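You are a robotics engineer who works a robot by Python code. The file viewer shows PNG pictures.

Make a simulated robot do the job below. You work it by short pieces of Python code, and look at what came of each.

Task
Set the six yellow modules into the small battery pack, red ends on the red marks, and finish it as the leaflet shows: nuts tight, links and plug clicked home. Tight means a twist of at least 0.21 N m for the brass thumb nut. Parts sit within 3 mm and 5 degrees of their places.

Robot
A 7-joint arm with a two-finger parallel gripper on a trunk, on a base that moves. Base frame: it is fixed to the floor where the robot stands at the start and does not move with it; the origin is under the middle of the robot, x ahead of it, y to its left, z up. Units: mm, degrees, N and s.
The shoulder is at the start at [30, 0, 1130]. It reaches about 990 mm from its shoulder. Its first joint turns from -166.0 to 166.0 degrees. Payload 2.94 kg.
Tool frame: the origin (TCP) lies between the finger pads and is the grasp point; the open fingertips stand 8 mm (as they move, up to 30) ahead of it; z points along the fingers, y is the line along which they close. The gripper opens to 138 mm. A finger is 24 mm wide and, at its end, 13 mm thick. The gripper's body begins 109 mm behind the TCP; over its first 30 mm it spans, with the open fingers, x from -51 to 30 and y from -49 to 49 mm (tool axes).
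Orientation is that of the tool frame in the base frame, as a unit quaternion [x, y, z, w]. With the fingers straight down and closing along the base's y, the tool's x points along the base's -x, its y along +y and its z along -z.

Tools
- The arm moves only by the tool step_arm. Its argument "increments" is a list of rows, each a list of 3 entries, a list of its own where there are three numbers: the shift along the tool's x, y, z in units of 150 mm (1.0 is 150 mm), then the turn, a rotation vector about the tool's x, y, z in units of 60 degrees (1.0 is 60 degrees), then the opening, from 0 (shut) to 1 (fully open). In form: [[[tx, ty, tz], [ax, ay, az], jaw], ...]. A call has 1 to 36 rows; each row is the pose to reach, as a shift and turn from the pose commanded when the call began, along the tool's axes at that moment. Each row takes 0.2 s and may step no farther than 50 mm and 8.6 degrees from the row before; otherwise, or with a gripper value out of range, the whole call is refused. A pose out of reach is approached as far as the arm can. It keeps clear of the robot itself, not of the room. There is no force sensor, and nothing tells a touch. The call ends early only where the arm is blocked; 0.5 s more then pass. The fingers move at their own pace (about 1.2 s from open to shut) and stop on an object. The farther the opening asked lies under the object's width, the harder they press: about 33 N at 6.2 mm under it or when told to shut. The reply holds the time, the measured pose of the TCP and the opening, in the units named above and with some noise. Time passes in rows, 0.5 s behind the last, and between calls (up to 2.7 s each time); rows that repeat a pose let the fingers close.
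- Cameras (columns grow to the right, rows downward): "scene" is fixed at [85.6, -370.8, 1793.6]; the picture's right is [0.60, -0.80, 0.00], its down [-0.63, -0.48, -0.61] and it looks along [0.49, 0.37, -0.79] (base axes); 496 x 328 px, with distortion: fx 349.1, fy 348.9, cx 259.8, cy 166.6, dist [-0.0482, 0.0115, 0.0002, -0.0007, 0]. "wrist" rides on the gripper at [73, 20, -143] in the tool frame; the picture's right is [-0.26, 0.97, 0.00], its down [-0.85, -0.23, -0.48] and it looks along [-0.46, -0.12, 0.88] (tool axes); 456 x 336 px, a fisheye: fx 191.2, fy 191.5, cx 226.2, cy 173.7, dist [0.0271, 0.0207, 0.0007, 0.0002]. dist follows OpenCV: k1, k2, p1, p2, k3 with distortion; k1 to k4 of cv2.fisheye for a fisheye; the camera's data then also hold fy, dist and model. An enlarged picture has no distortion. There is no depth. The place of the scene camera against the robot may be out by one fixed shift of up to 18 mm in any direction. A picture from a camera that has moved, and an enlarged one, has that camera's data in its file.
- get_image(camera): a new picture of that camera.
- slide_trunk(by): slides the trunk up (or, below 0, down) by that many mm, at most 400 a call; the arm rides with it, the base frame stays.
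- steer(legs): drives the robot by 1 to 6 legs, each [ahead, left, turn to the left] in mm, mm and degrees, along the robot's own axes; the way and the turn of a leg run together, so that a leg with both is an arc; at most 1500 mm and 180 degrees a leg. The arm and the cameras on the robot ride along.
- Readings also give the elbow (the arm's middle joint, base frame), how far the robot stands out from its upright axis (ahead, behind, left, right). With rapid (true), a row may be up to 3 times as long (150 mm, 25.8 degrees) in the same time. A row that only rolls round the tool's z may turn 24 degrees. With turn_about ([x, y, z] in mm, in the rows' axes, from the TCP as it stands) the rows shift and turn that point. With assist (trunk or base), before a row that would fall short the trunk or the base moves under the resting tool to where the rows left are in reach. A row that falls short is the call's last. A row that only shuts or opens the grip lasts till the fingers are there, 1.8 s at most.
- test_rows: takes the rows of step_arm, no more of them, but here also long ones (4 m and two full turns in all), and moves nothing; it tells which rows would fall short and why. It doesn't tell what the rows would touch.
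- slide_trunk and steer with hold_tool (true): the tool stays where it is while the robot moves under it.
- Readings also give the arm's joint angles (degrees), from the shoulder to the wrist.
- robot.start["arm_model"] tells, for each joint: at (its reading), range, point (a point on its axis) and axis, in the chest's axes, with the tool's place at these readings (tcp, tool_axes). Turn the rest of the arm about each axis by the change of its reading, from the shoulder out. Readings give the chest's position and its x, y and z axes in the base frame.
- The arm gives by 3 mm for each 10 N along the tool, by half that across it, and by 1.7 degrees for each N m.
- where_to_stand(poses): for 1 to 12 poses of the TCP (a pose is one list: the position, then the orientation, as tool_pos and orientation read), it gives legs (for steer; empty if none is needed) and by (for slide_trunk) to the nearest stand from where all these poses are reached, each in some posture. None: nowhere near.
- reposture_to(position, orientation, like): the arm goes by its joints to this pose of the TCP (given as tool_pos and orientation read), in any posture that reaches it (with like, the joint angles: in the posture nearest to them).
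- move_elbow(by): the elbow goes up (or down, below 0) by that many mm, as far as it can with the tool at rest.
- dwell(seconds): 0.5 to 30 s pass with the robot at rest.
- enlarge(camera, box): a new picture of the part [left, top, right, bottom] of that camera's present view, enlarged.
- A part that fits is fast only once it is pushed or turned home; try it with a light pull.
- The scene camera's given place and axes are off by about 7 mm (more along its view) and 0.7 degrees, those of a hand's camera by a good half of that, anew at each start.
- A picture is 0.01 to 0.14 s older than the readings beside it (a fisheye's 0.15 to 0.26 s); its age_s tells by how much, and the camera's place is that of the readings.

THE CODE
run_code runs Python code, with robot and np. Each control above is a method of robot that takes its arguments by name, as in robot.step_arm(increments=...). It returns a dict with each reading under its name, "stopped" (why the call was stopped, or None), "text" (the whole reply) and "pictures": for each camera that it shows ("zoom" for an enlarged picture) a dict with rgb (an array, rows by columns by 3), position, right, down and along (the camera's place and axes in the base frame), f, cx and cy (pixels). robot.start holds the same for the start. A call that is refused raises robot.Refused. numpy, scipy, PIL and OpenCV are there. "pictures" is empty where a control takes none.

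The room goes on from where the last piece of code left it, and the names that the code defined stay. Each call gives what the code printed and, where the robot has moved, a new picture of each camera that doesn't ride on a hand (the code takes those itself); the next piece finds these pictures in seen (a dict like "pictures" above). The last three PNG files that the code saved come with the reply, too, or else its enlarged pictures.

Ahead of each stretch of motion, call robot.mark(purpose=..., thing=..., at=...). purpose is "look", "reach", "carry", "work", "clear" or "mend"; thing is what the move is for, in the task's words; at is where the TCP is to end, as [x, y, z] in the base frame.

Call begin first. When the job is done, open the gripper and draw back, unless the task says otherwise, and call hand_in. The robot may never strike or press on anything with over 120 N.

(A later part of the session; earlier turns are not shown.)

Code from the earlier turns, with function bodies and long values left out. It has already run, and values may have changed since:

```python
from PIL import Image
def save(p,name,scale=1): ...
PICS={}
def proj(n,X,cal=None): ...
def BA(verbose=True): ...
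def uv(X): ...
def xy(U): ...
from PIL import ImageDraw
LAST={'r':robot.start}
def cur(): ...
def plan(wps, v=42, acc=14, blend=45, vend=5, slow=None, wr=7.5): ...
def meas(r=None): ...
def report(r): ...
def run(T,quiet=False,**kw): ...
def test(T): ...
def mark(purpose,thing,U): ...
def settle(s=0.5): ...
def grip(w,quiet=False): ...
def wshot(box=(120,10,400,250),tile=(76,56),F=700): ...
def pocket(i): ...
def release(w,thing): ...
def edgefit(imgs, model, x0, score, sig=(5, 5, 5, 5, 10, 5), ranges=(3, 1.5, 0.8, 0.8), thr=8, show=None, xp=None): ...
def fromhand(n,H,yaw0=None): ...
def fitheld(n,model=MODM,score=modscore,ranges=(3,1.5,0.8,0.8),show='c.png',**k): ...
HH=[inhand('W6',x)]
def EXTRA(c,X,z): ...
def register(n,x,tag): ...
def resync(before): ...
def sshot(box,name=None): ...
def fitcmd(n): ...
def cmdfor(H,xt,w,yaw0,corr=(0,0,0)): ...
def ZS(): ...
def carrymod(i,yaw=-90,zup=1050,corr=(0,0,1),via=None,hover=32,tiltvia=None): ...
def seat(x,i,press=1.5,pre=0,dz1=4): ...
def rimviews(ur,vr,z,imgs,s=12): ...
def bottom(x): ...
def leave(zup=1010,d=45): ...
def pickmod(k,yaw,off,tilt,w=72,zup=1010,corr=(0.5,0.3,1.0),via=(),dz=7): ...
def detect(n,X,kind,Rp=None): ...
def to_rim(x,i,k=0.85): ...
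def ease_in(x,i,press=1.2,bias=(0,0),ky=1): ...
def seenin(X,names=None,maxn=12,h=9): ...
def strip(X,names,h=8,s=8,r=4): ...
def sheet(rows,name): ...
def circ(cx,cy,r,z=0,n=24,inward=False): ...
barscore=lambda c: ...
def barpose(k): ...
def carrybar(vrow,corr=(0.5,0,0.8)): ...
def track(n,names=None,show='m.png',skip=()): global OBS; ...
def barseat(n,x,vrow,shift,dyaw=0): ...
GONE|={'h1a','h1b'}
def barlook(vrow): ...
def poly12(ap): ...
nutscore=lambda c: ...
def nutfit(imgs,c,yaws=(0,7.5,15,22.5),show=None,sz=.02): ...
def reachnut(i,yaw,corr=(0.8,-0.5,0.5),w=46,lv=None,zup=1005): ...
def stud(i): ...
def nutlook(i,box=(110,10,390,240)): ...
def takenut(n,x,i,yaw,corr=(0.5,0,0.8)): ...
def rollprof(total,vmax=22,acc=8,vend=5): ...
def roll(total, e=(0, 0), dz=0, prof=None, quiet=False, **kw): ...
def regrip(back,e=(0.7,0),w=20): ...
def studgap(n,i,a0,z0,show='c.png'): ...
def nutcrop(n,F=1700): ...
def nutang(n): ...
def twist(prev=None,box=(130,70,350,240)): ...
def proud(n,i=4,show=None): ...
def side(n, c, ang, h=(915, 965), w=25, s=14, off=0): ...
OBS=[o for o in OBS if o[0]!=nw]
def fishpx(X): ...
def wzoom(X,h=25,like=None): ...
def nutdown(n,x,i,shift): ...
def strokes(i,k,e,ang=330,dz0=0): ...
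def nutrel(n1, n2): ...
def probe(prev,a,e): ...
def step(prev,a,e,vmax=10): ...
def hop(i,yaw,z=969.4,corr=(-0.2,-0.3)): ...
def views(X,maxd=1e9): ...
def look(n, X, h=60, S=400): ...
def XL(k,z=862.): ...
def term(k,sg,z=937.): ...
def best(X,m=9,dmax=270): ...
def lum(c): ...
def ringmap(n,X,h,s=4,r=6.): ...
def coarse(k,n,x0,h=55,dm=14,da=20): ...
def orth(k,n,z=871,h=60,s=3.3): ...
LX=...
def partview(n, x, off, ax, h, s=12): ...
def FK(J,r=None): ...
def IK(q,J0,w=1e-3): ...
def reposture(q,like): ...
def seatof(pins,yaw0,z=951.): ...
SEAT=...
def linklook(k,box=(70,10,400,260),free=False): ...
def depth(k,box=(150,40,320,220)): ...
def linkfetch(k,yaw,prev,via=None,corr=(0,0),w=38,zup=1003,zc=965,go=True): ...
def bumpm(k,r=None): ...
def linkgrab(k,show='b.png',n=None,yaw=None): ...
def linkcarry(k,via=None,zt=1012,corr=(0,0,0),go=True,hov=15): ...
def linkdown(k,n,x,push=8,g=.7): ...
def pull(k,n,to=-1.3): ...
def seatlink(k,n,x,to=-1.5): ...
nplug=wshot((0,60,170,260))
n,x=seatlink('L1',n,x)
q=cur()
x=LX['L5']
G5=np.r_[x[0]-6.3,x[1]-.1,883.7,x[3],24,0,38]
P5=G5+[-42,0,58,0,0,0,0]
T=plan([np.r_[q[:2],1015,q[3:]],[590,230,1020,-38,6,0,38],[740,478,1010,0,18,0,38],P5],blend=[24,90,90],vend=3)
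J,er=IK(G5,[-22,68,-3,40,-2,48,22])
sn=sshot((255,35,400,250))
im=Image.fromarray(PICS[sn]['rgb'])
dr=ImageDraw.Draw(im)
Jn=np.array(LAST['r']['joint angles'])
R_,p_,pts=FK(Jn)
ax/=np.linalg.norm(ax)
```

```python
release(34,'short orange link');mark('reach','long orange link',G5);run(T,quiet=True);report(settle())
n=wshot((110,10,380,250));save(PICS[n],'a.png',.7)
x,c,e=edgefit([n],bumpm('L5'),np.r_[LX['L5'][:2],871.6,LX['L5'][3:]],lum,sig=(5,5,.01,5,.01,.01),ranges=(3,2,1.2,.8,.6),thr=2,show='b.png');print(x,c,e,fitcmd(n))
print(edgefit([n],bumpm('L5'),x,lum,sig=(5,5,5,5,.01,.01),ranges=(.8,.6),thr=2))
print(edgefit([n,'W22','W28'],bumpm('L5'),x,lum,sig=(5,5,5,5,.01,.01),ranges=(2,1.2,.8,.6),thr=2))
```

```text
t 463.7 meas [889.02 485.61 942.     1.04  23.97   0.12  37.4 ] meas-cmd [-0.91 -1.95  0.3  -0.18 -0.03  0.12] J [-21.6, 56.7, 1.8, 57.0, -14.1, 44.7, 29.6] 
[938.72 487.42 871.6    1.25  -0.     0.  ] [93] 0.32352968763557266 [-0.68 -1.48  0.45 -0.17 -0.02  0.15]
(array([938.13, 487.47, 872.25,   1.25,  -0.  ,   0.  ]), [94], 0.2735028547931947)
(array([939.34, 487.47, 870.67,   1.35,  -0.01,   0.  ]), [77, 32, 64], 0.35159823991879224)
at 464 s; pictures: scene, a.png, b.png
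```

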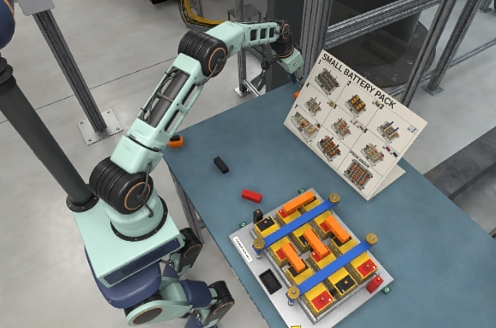

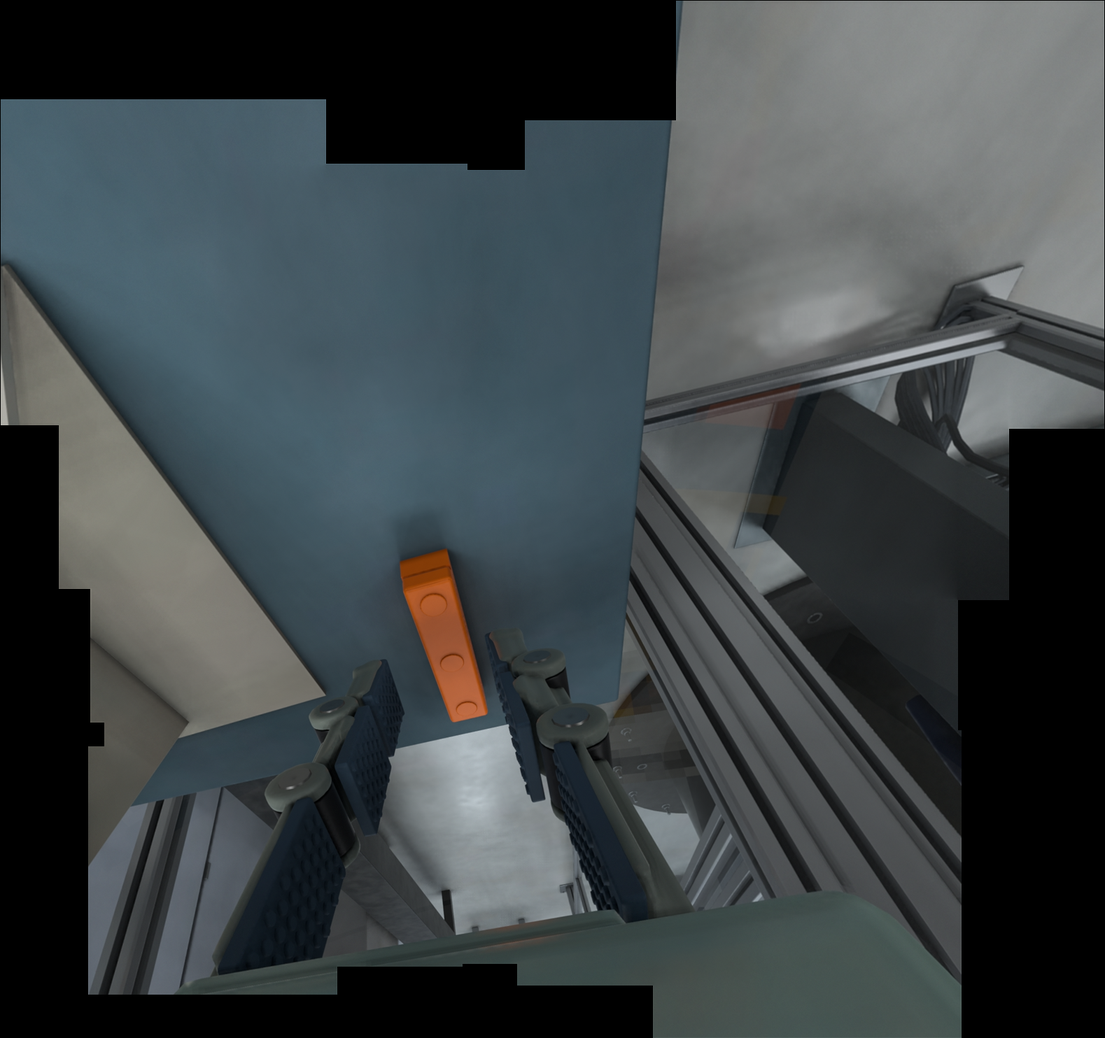

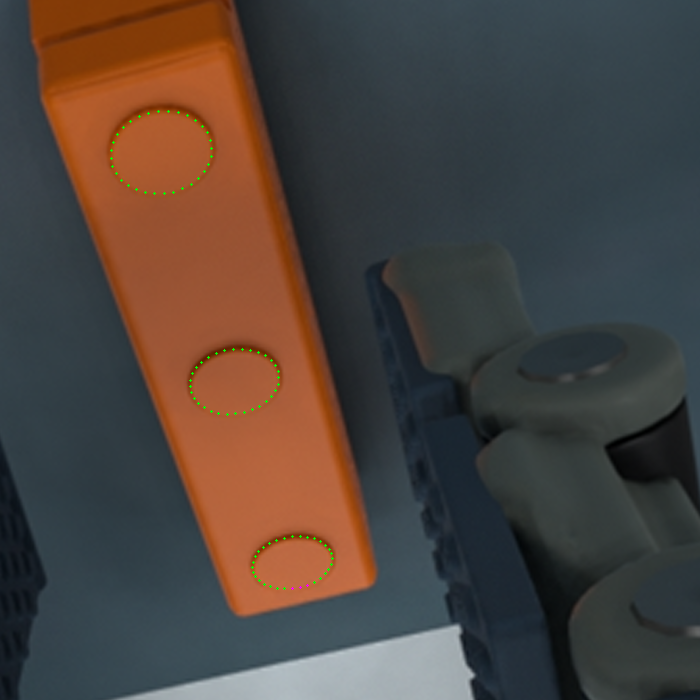

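```python
LX['L5']=x;G5=np.r_[x[0]-6.8,x[1]+.7,883.7,1.3,24,0,38]
run(plan([G5+[-8,0,22,0,0,0,0],G5],v=22,acc=10,vend=3,blend=20),quiet=True);grip(12);report(settle());n,x=linkgrab('L5')
q=cur();xt=SEAT['L5']+[0,0,15,0,0,0];tgt=cmdfor(HH[0],xt,12,0);print(tgt)
T=plan([q+[-20,0,60,0,0,0,0],[735,478,985,1,24,0,12],[590,150,1020,.5,24,0,12],np.r_[tgt[:2],1020,tgt[3:]],tgt],blend=[40,100,100,30],slow=(8,8),vend=3);test(T);print(T[:,:5].round(0))
```

```text
t 466.0 meas [932.32 488.2  882.7    1.06  23.99  -0.    22.2 ] meas-cmd [ 0.41  0.08 -1.   -0.24 -0.01 -0.  ] J [-20.4, 71.3, 2.4, 37.6, -13.5, 49.1, 26.7] 
t 466.5 meas [932.42 488.23 882.7    1.06  23.99  -0.    22.2 ] meas-cmd [ 0.5   0.12 -1.   -0.24 -0.01 -0.  ] J [-20.4, 71.3, 2.4, 37.5, -13.5, 49.2, 26.7] 
W138 fit-cmd [ 0.   -0.39 -0.44 -0.1  -0.01  0.06] 0 free z 871.39 link [937.15 487.87 871.46   1.17  -0.     0.  ] [93] 0.32 in hand [ 0.02  0.03 12.9 ] [ 0.06 23.99  0.08]
[ 495.54 -193.88  978.89    0.23   23.99    0.06   12.  ]
27 every row is in reach
[[ 929.  488.  894.    1.   24.]
 [ 921.  488.  916.    1.   24.]
 [ 897.  487.  943.    1.   24.]
 [ 859.  485.  956.    1.   24.]
 [ 819.  483.  965.    1.   24.]
 [ 780.  475.  974.    1.   24.]
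 [ 745.  456.  983.    1.   24.]
 [ 717.  428.  989.    1.   24.]
 [ 697.  393.  994.    1.   24.]
 [ 681.  356.  998.    1.   24.]
 [ 665.  319. 1002.    1.   24.]
 [ 648.  282. 1006.    1.   24.]
 [ 632.  245. 1010.    1.   24.]
 [ 616.  207. 1014.    1.   24.]
 [ 601.  169. 1016.    1.   24.]
 [ 587.  131. 1018.    0.   24.]
 [ 575.   92. 1020.    0.   24.]
 [ 563.   53. 1020.    0.   24.]
 [ 553.   14. 1020.    0.   24.]
 [ 542.  -25. 1020.    0.   24.]
 [ 531.  -64. 1020.    0.   24.]
 [ 520. -104. 1020.    0.   24.]
 [ 510. -143. 1020.    0.   24.]
 [ 500. -179. 1018.    0.   24.]
 [ 496. -193.  998.    0.   24.]
 [ 496. -194.  986.    0.   24.]
 [ 496. -194.  979.    0.   24.]]
at 467 s; pictures: scene, b.png, a.png
```

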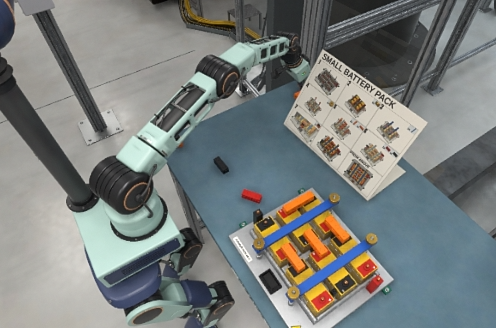

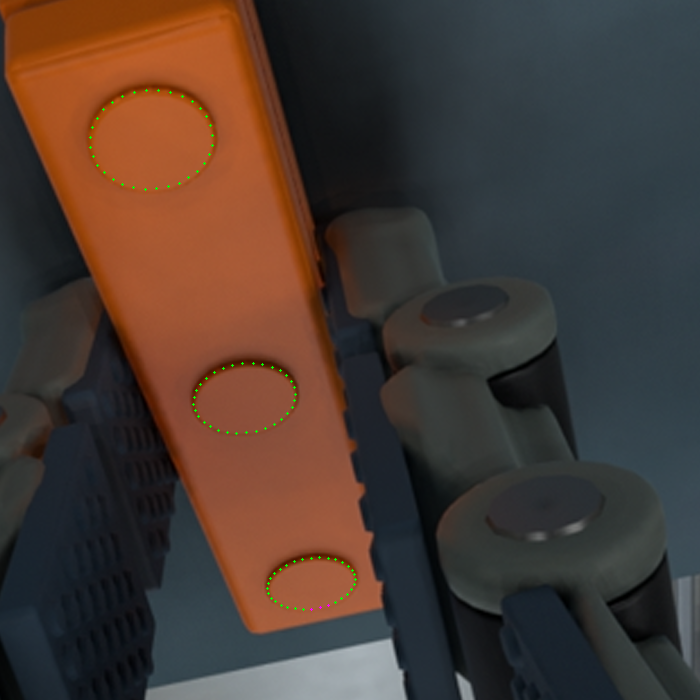

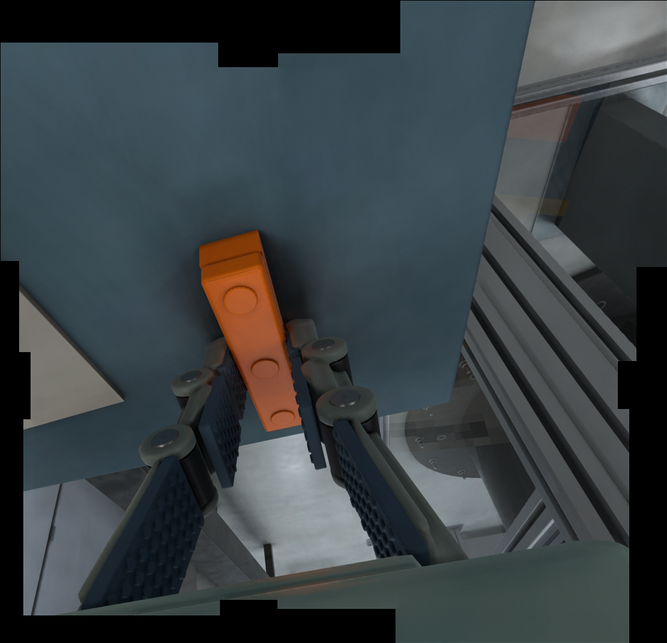

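```python
T=plan([q+[-20,0,60,0,0,0,0],[735,478,985,1,24,0,12],[660,110,1020,.5,24,0,12],np.r_[tgt[:2],1020,tgt[3:]],tgt],blend=[40,100,130,30],slow=(8,8),vend=3);test(T)
mark('carry','long orange link',tgt-[0,0,15,0,0,0,0]);run(T,quiet=True);report(settle());n,x=linklook('L5',box=(70,10,420,260),free=False)
print(edgefit([n],bumpm('L5'),x,lum,sig=(5,5,3,5,3,.3),ranges=(1,.6,.6),thr=2))
```

```text
27 every row is in reach
t 472.9 meas [ 495.48 -193.48  978.6     0.28   23.93   -0.2    22.2 ] meas-cmd [-0.07  0.4  -0.29  0.05 -0.07 -0.26] J [65.4, 26.3, 1.7, 106.0, 32.3, 41.1, -87.2] 
W139 fit-cmd [-0.57 -0.1  -0.45 -0.14  0.07 -0.21] 6 marks; link [ 500.07 -193.89  966.66   -0.02   -0.03   -0.19] [79] 0.28 moved in hand [ 0.14  0.08 -0.06] [-0.    0.05 -0.  ] 
   link-seat [-0.7  -0.08 14.56 -0.22 -0.03 -0.19]
(array([ 499.58, -193.82,  967.13,   -0.06,    0.24,   -0.17]), [77], 0.2931460809020921)
at 473 s; pictures: scene, b.png, a.png, c.png
```

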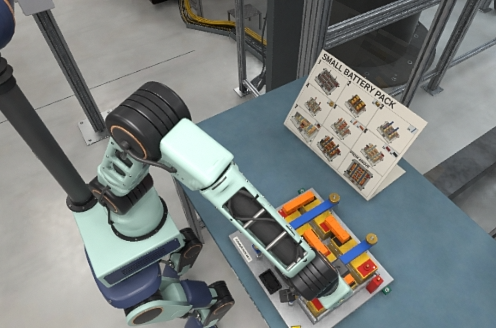

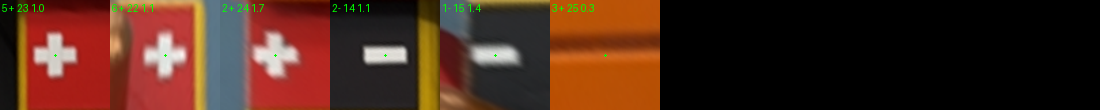

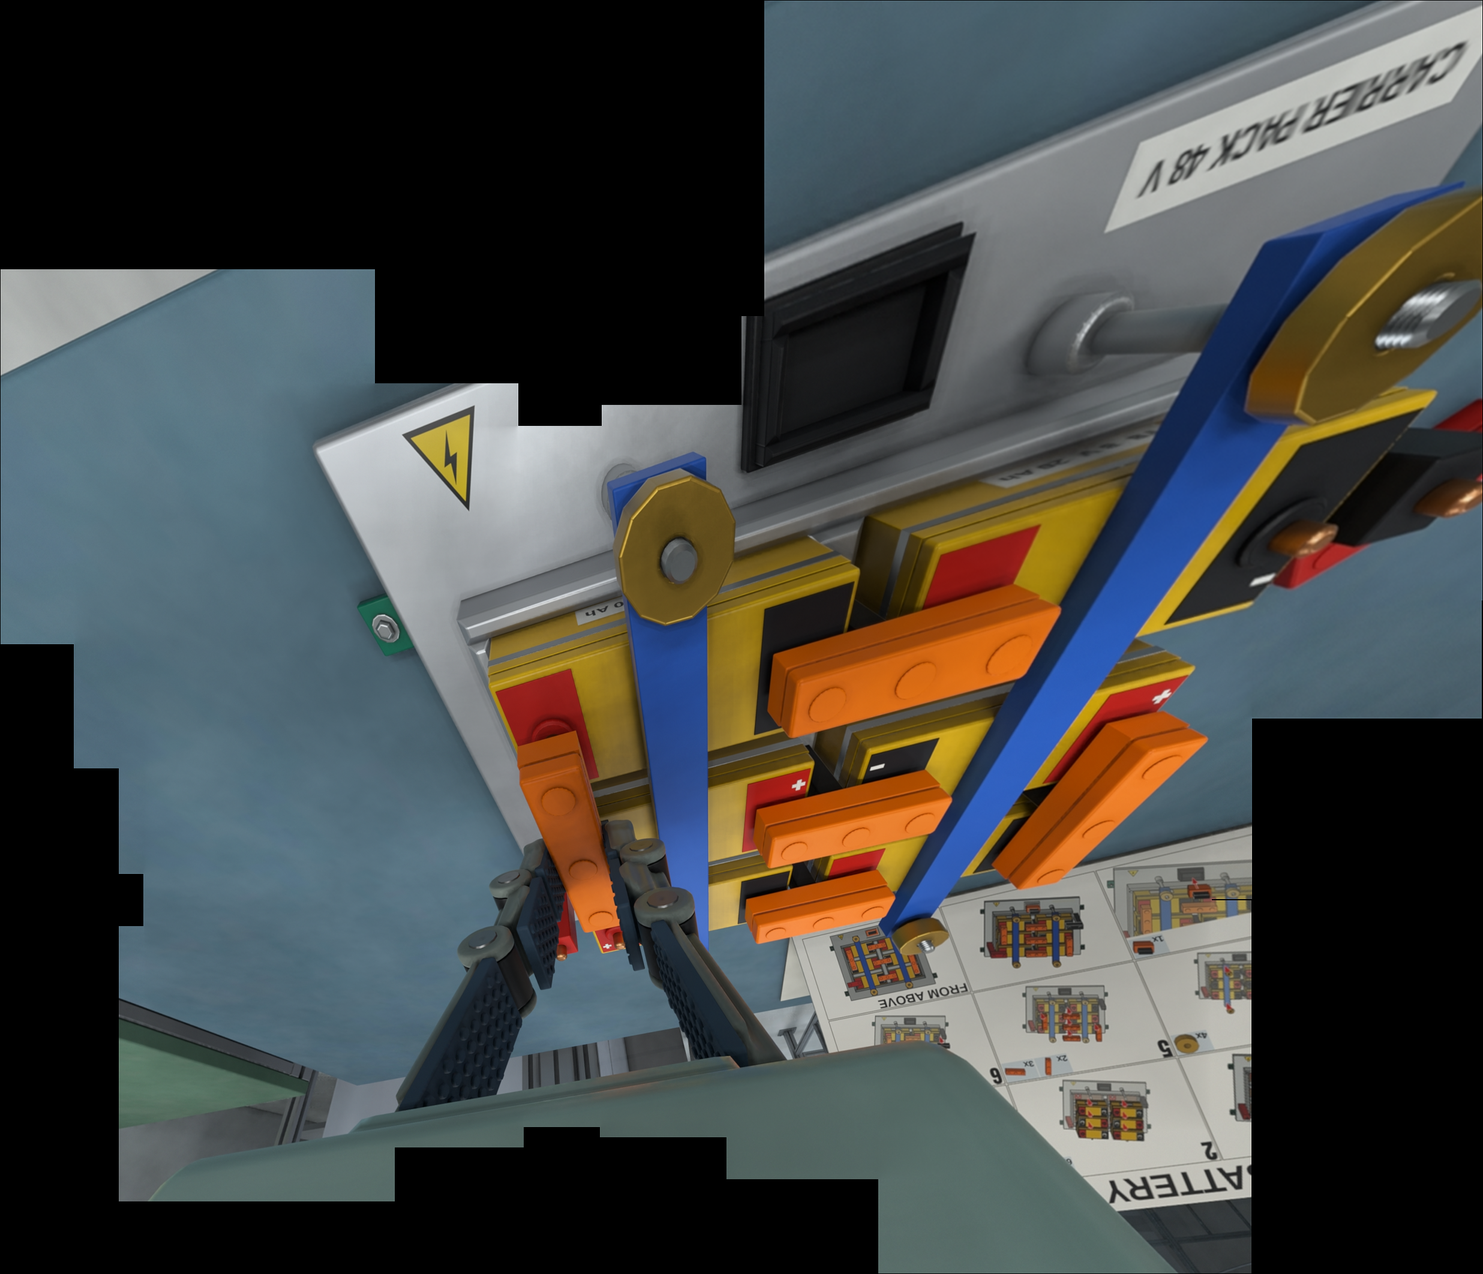

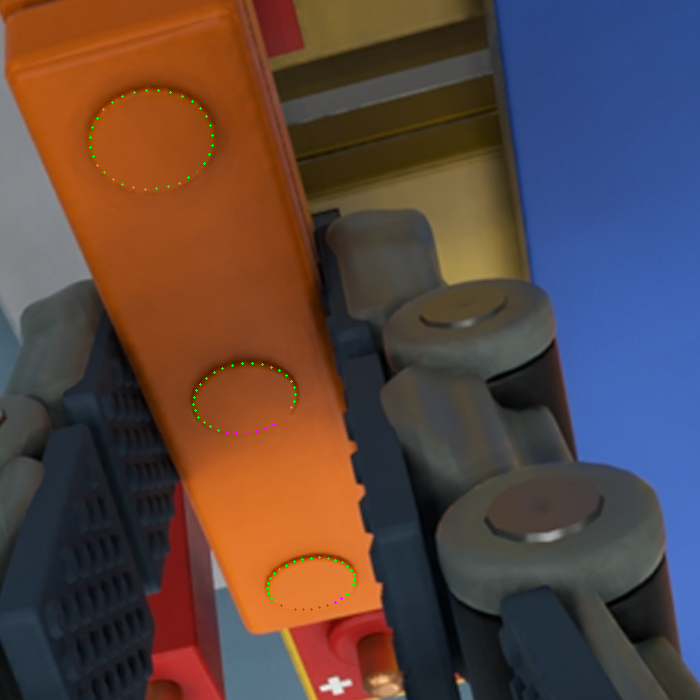

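```python
OBS=[o for o in OBS if (o[0],o[1])!=(n,'3+')];GONE.add('3+');BA(False)
x,c,e=edgefit([n],bumpm('L5'),fromhand(n,HH[0]),lum,sig=(5,5,.1,5,.1,.1),ranges=(1,.6,.6),thr=2);print(x-SEAT['L5'],fitcmd(n))
print('L1 seen from here',edgefit([n],bumpm('L1'),[463.0,-70.1,952.1,-89.4,0,0],lum,sig=(5,5,.01,5,.01,.01),ranges=(1.6,1,.6,.6),thr=2))
print('boss',edgefit([n],circ(0,0,9,0,n=40)[12:29],np.r_[term('4','+',928.),0,0,0],lum,sig=(2,2,.01,.01,.01,.01),ranges=(1.5,.8,.6),thr=3),term('4','+'))
assert np.abs((x-SEAT['L5'])[:2]).max()<1.5
x[0]-=.3
n,x=seatlink('L5',n,x,to=-1.6)
```

```text
[-0.75 -0.11 14.66 -0.24  0.06 -0.22] [-0.6  -0.13 -0.34 -0.15 -0.   -0.24]
L1 seen from here (array([463.09, -70.05, 952.1 , -89.47,   0.  ,   0.  ]), [81], 0.2204297778851686)
boss (array([ 463.44, -193.59,  928.  ,   -0.  ,   -0.  ,    0.  ]), [17], 0.2808020343278141) [ 463.64 -193.71  937.  ]
t 474.2 meas [ 496.3  -193.39  967.7     0.61   23.92   -0.16   22.2 ] meas-cmd [ 0.02  0.4  -1.04  0.22 -0.07 -0.22] J [65.7, 27.4, 2.1, 106.1, 32.7, 40.2, -88.3] 
t 475.7 meas [ 496.93 -194.55  966.4     0.72   24.26   -0.12   22.2 ] meas-cmd [ 0.65 -0.75 10.16  0.33  0.26 -0.18] J [66.2, 28.1, 2.5, 106.2, 33.3, 39.5, -89.2] 
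W140 fit-cmd [-0.83 -0.26  8.25  0.28  0.18 -0.28] 2 marks; link [ 500.66 -193.99  952.65    0.56   -0.02   -0.25] [83] 0.35 moved in hand [0.07 0.02 0.03] [-0.01  0.16 -0.03] 
   link-seat [-0.11 -0.18  0.55  0.36 -0.02 -0.25]
t 477.1 meas [ 497.02 -194.51  966.4     0.51   24.16   -0.21   22.2 ] meas-cmd [ 0.74 -0.72  0.32  0.12  0.16 -0.27] J [66.1, 27.8, 2.5, 106.4, 33.2, 39.5, -89.1] 
W141 fit-cmd [-0.66 -0.21 -1.63  0.26  0.12 -0.28] 2 marks; link [ 500.8  -193.94  952.63    0.56    0.04   -0.26] [79] 0.32 moved in hand [0.09 0.03 0.01] [-0.02  0.15 -0.04] 
   link-seat [ 0.03 -0.12  0.53  0.36  0.04 -0.26]
rose by -0.02
at 477 s; pictures: scene, b.png, a.png, c.png
```

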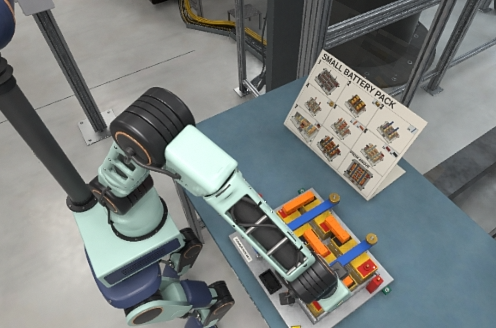

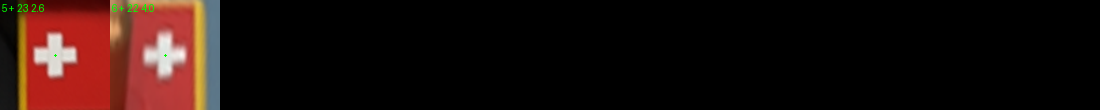

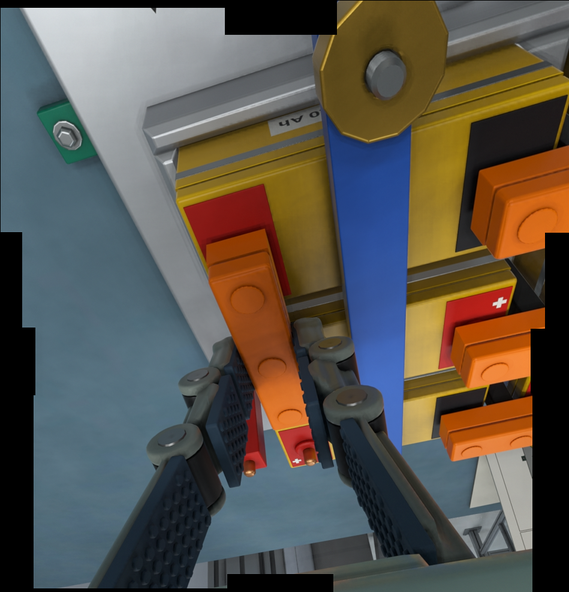

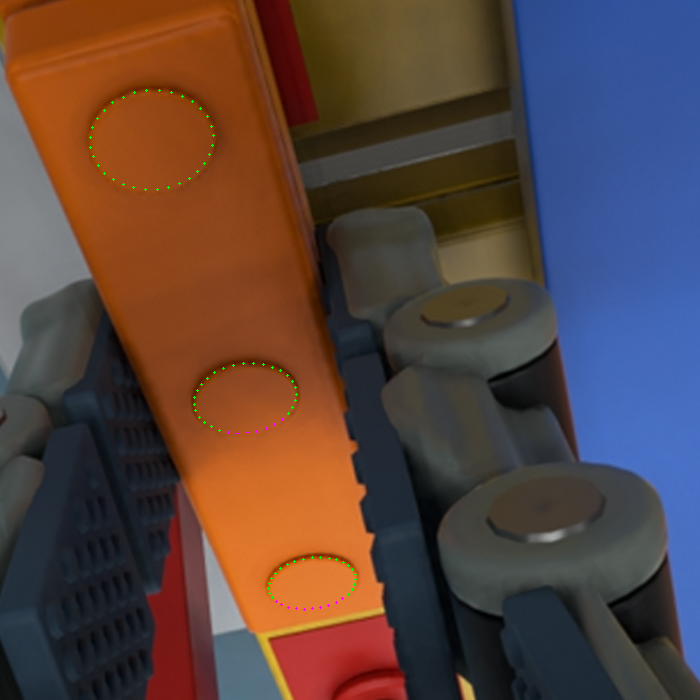

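```python
n,x=linklook('L5',box=(130,10,430,260))
print('L1 seen from here',edgefit([n],bumpm('L1'),[463.0,-70.1,952.1,-89.4,0,0],lum,sig=(5,5,.01,5,.01,.01),ranges=(1.6,1,.6,.6),thr=2))
```

```text
W142 fit-cmd [-0.62 -0.09 -1.69  0.17  0.13 -0.25] 5 marks; link [ 500.92 -193.82  952.56    0.46    0.01   -0.23] [81] 0.28 moved in hand [0.01 0.03 0.04] [-0.01  0.14 -0.03] 
   link-seat [ 0.15 -0.01  0.46  0.26  0.01 -0.23]
L1 seen from here (array([463.39, -69.77, 952.1 , -89.3 ,   0.  ,   0.  ]), [76], 0.2643682088882749)
at 477 s; pictures: b.png, a.png, c.png
```

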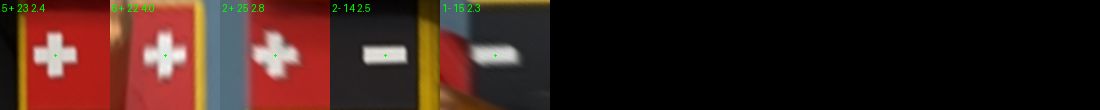

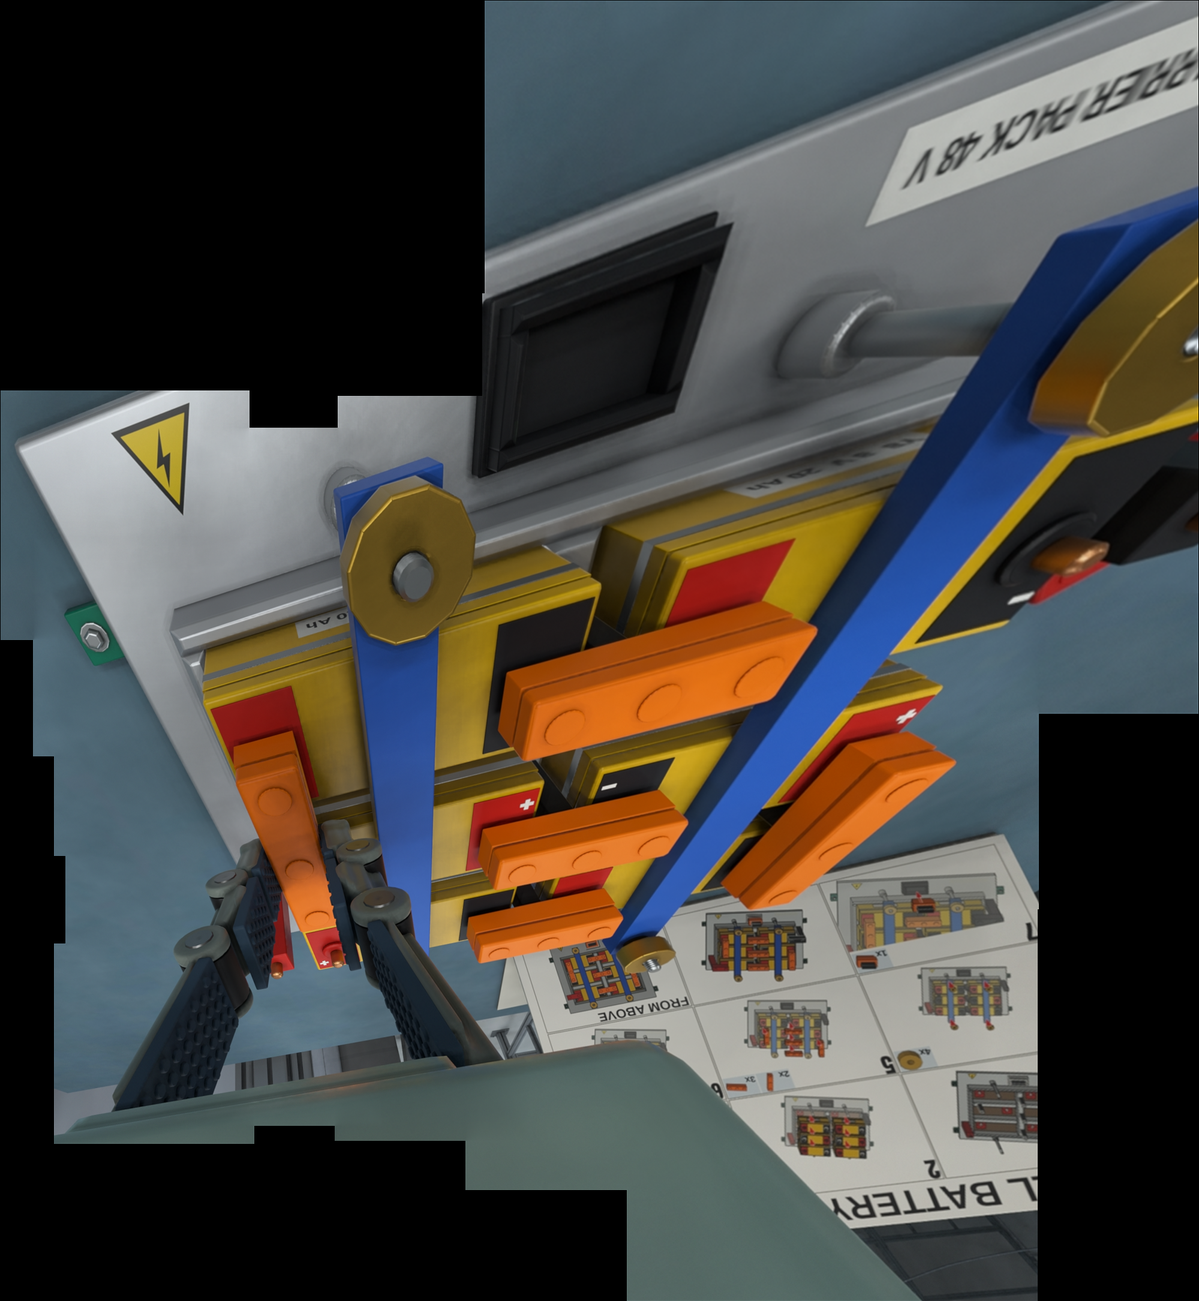

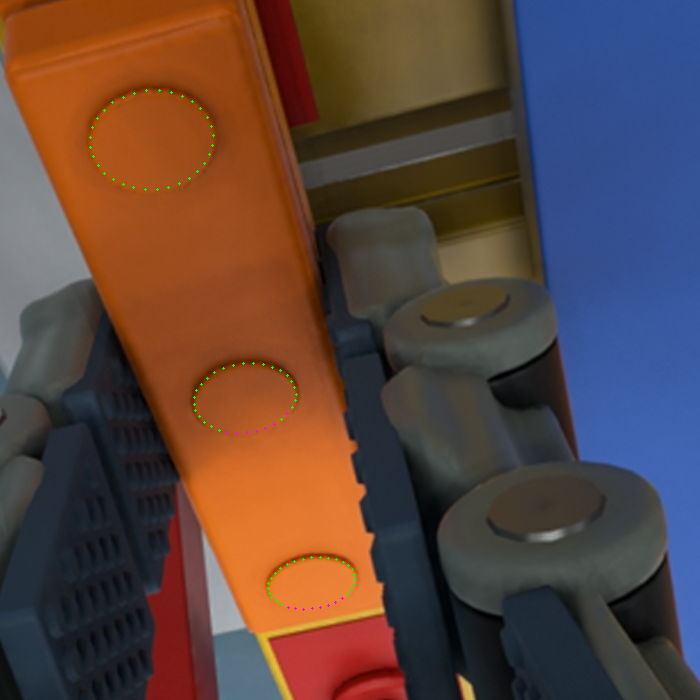

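```python
via=[[530,75,1015,-40,4,0,38]]
linkfetch('red',-55,'long orange link',via=via,corr=(.8,0),zc=975,go=False)
n,x=linkfetch('red',-55,'long orange link',via=via,corr=(.8,0),zc=975)
q=cur();xt=SEAT['red']+[0,0,15,0,0,0];tgt=cmdfor(HH[0],xt,12,-90,(0.5,0,0))
T=plan([np.r_[q[:2],1000,q[3:]],[545,60,1016,-68,0,0,12],np.r_[tgt[:2],1014,tgt[3:]],tgt],blend=[65,70,28],slow=(8,8),vend=3);test(T);print(T[:,:5].round(0))
```

```text
16 every row is in reach
[[ 496. -194.  976.    0.   24.]
 [ 496. -193. 1000.    0.   24.]
 [ 500. -164. 1015.   -4.   22.]
 [ 505. -124. 1015.  -10.   19.]
 [ 510.  -84. 1015.  -16.   16.]
 [ 515.  -44. 1015.  -22.   13.]
 [ 520.   -4. 1015.  -28.   10.]
 [ 524.   36. 1014.  -34.    7.]
 [ 524.   76. 1010.  -40.    4.]
 [ 519.  115. 1000.  -45.    3.]
 [ 509.  152.  987.  -50.    1.]
 [ 501.  181.  960.  -54.    0.]
 [ 499.  188.  925.  -55.    0.]
 [ 499.  188.  902.  -55.    0.]
 [ 499.  188.  890.  -55.    0.]
 [ 499.  188.  882.  -55.    0.]]
16 every row is in reach
t 482.1 meas [499.42 188.02 881.6  -55.    -0.25  -0.05  22.2 ] meas-cmd [ 0.12 -0.37 -0.7  -0.09 -0.25 -0.05] J [11.8, 19.4, 4.2, 136.4, -2.9, 24.4, 50.1] 
t 482.6 meas [499.42 188.02 881.6  -55.    -0.25  -0.05  22.2 ] meas-cmd [ 0.12 -0.37 -0.7  -0.09 -0.25 -0.05] J [11.8, 19.4, 4.2, 136.4, -2.9, 24.4, 50.1] 
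W143 fit-cmd [ 0.36 -0.1  -1.15 -0.07 -0.27  0.08] 0 free z 871.42 link [499.26 189.   871.47 -54.77  -0.    -0.  ] [64] 0.14 in hand [0.77 0.06 9.69] [-0.2  -0.27  0.08]
17 every row is in reach
[[ 499.  188.  892.  -55.    0.]
 [ 499.  188.  915.  -55.    0.]
 [ 500.  188.  950.  -55.    0.]
 [ 505.  173.  986.  -56.    0.]
 [ 516.  141. 1005.  -60.    0.]
 [ 529.  104. 1010.  -63.   -0.]
 [ 541.   67. 1013.  -67.   -0.]
 [ 552.   29. 1015.  -70.   -0.]
 [ 562.  -10. 1015.  -74.   -0.]
 [ 572.  -48. 1015.  -77.   -0.]
 [ 581.  -87. 1015.  -80.   -0.]
 [ 591. -125. 1015.  -83.   -0.]
 [ 600. -163. 1014.  -86.   -0.]
 [ 609. -198. 1012.  -89.   -0.]
 [ 612. -213.  995.  -90.   -0.]
 [ 613. -214.  983.  -90.   -0.]
 [ 613. -214.  977.  -90.   -0.]]
at 483 s; pictures: scene, b.png, a.png
```

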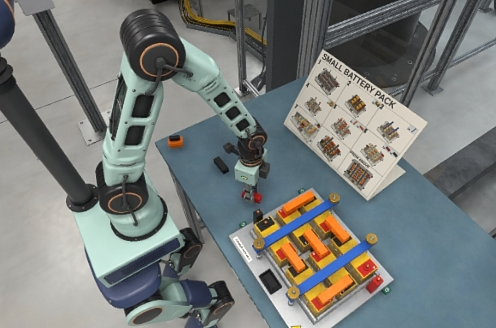

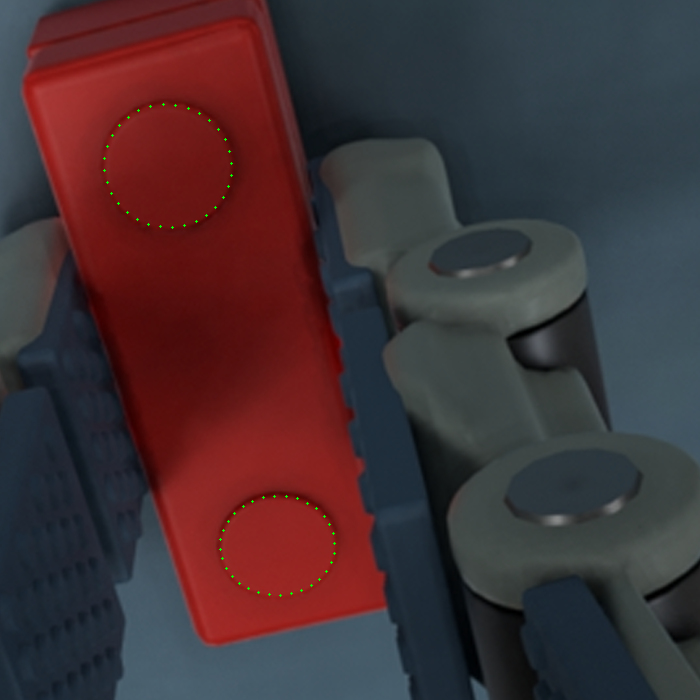

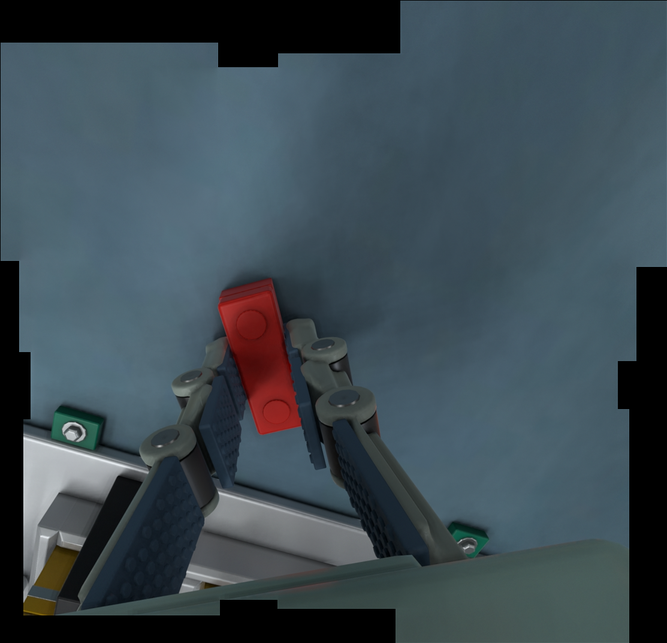

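```python
mark('carry','red link',tgt-[0,0,15,0,0,0,0]);run(T,quiet=True);report(settle());n,x=linklook('red')
```

```text
t 487.0 meas [ 612.76 -213.15  976.8   -90.22   -0.32   -0.06   22.2 ] meas-cmd [ 0.26  0.57  0.02 -0.22 -0.05 -0.14] J [40.4, 47.4, -10.1, 65.4, 8.0, 68.0, 40.1] 
W144 fit-cmd [-0.21 -0.04  0.   -0.16  0.2  -0.19] 3 marks; link [ 612.35 -213.08  967.08  -89.97   -0.19   -0.19] [64] 0.19 moved in hand [-0.1   0.01  0.02] [0.   0.02 0.01] 
   link-seat [ 0.27 -0.18 14.98 -0.17 -0.19 -0.19]
at 487 s; pictures: scene, b.png, a.png, c.png
```

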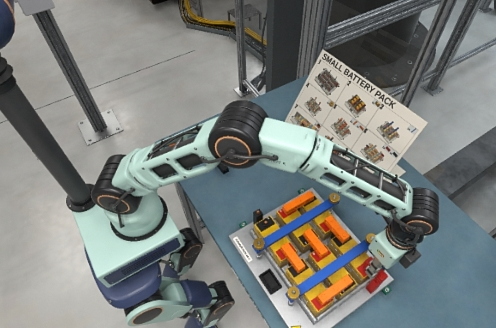

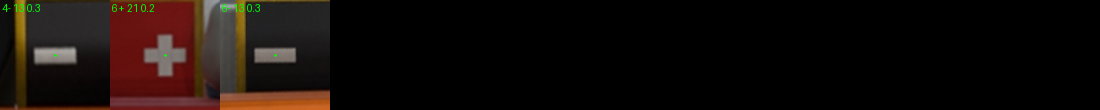

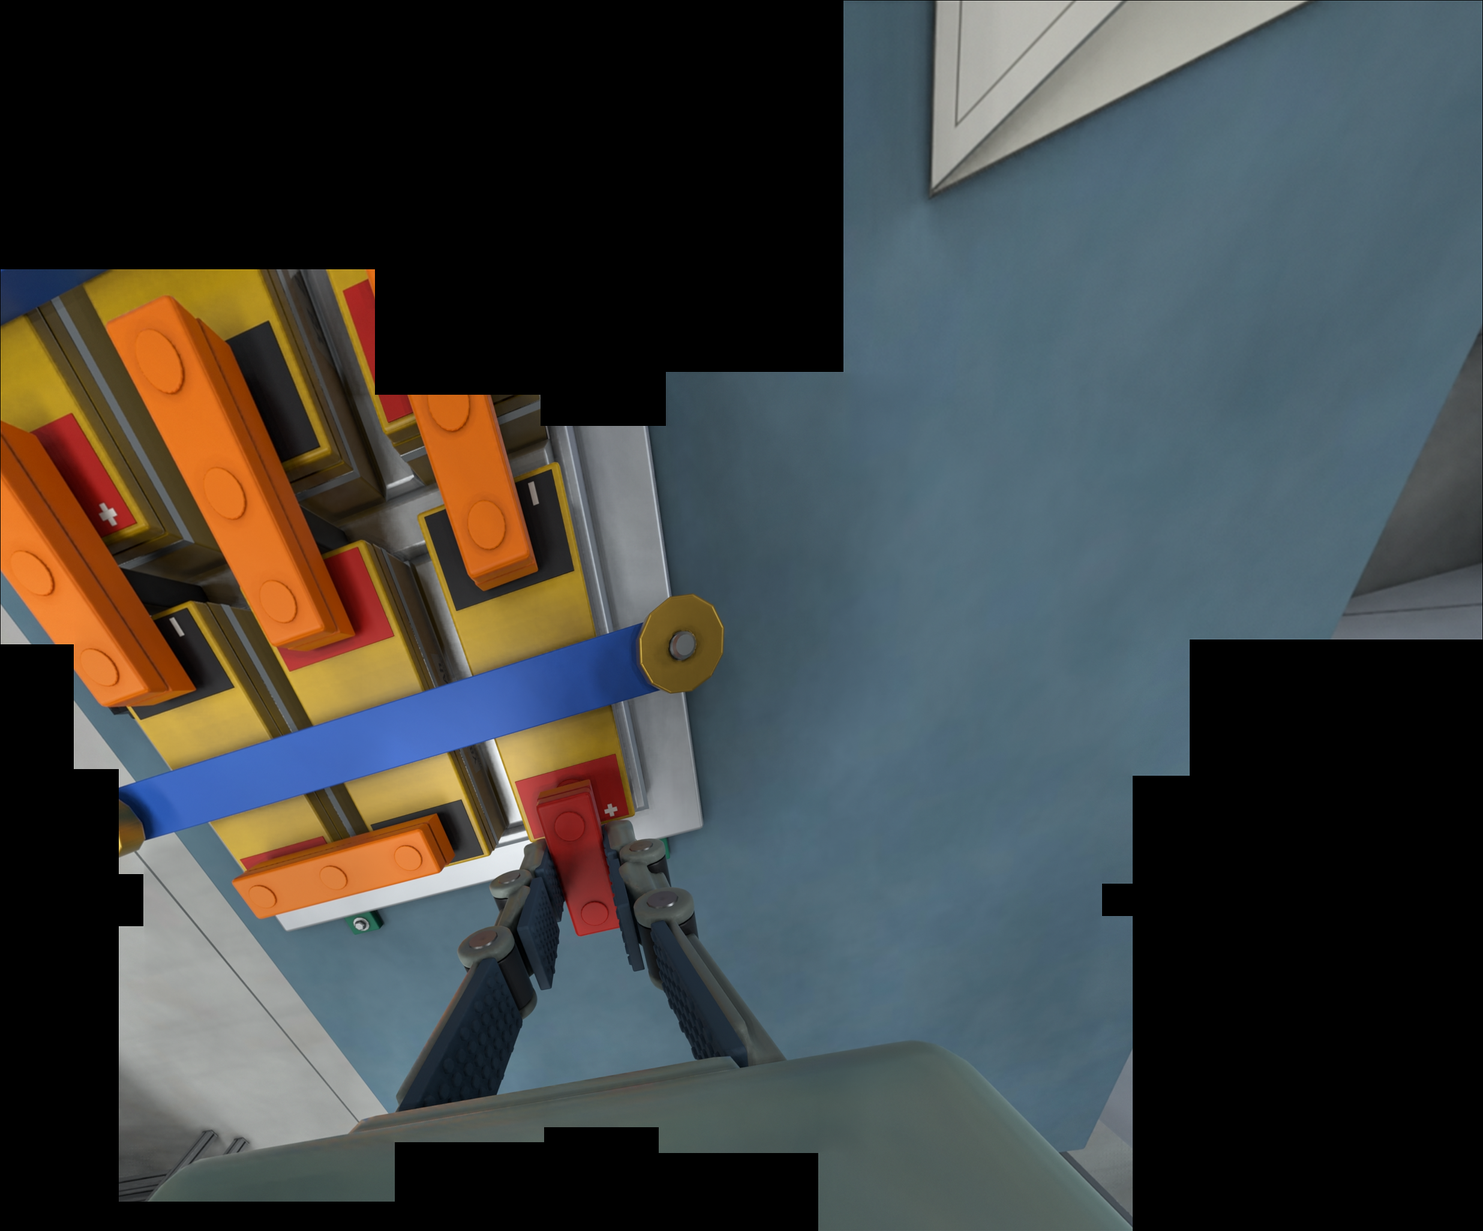

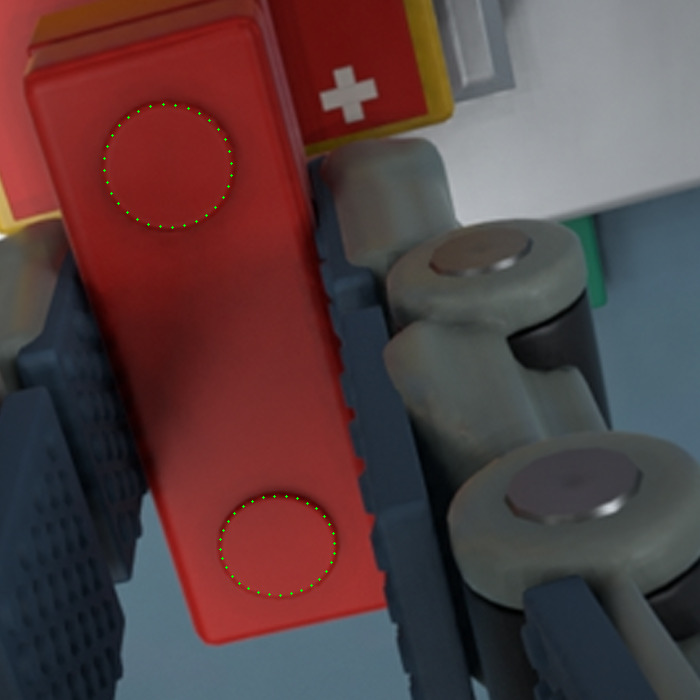

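```python
_ll=linklook
def linklook(k,box=None,free=False): return _ll(k,box=BOX[0],free=free)
BOX=[(60,10,330,240)]
n,x=seatlink('red',n,x)
```

```text
t 488.3 meas [ 611.73 -213.52  966.1   -90.22   -0.32   -0.06   22.2 ] meas-cmd [-0.59  0.07 -0.2  -0.34 -0.05 -0.14] J [40.4, 47.9, -10.0, 66.3, 8.2, 66.5, 40.0] 
t 489.8 meas [ 611.75 -214.47  962.3   -90.22   -0.19    0.13   22.2 ] meas-cmd [-0.57 -0.88  8.5  -0.34  0.08  0.05] J [40.4, 48.4, -10.0, 66.3, 8.3, 66.1, 39.9] 
W145 fit-cmd [-0.34 -0.21  8.26 -0.29  0.22  0.03] 2 marks; link [ 612.03 -213.07  952.32  -89.97   -0.17    0.03] [64] 0.18 moved in hand [-0.05 -0.03  0.05] [-0.    0.05  0.  ] 
   link-seat [-0.05 -0.17  0.22 -0.17 -0.17  0.03]
t 491.0 meas [ 611.85 -214.44  962.3   -90.22   -0.16   -0.03   22.2 ] meas-cmd [-0.47 -0.85 -1.25 -0.34  0.11 -0.11] J [40.3, 48.0, -10.1, 66.7, 8.2, 65.9, 39.9] 
W146 fit-cmd [-0.36 -0.22 -1.55 -0.31  0.22 -0.05] 2 marks; link [ 612.   -213.09  952.27  -90.     -0.16   -0.05] [64] 0.18 moved in hand [-0.06 -0.03  0.05] [-0.    0.06  0.01] 
   link-seat [-0.08 -0.19  0.17 -0.2  -0.16 -0.05]
rose by -0.05
at 491 s; pictures: scene, b.png, a.png, c.png
```

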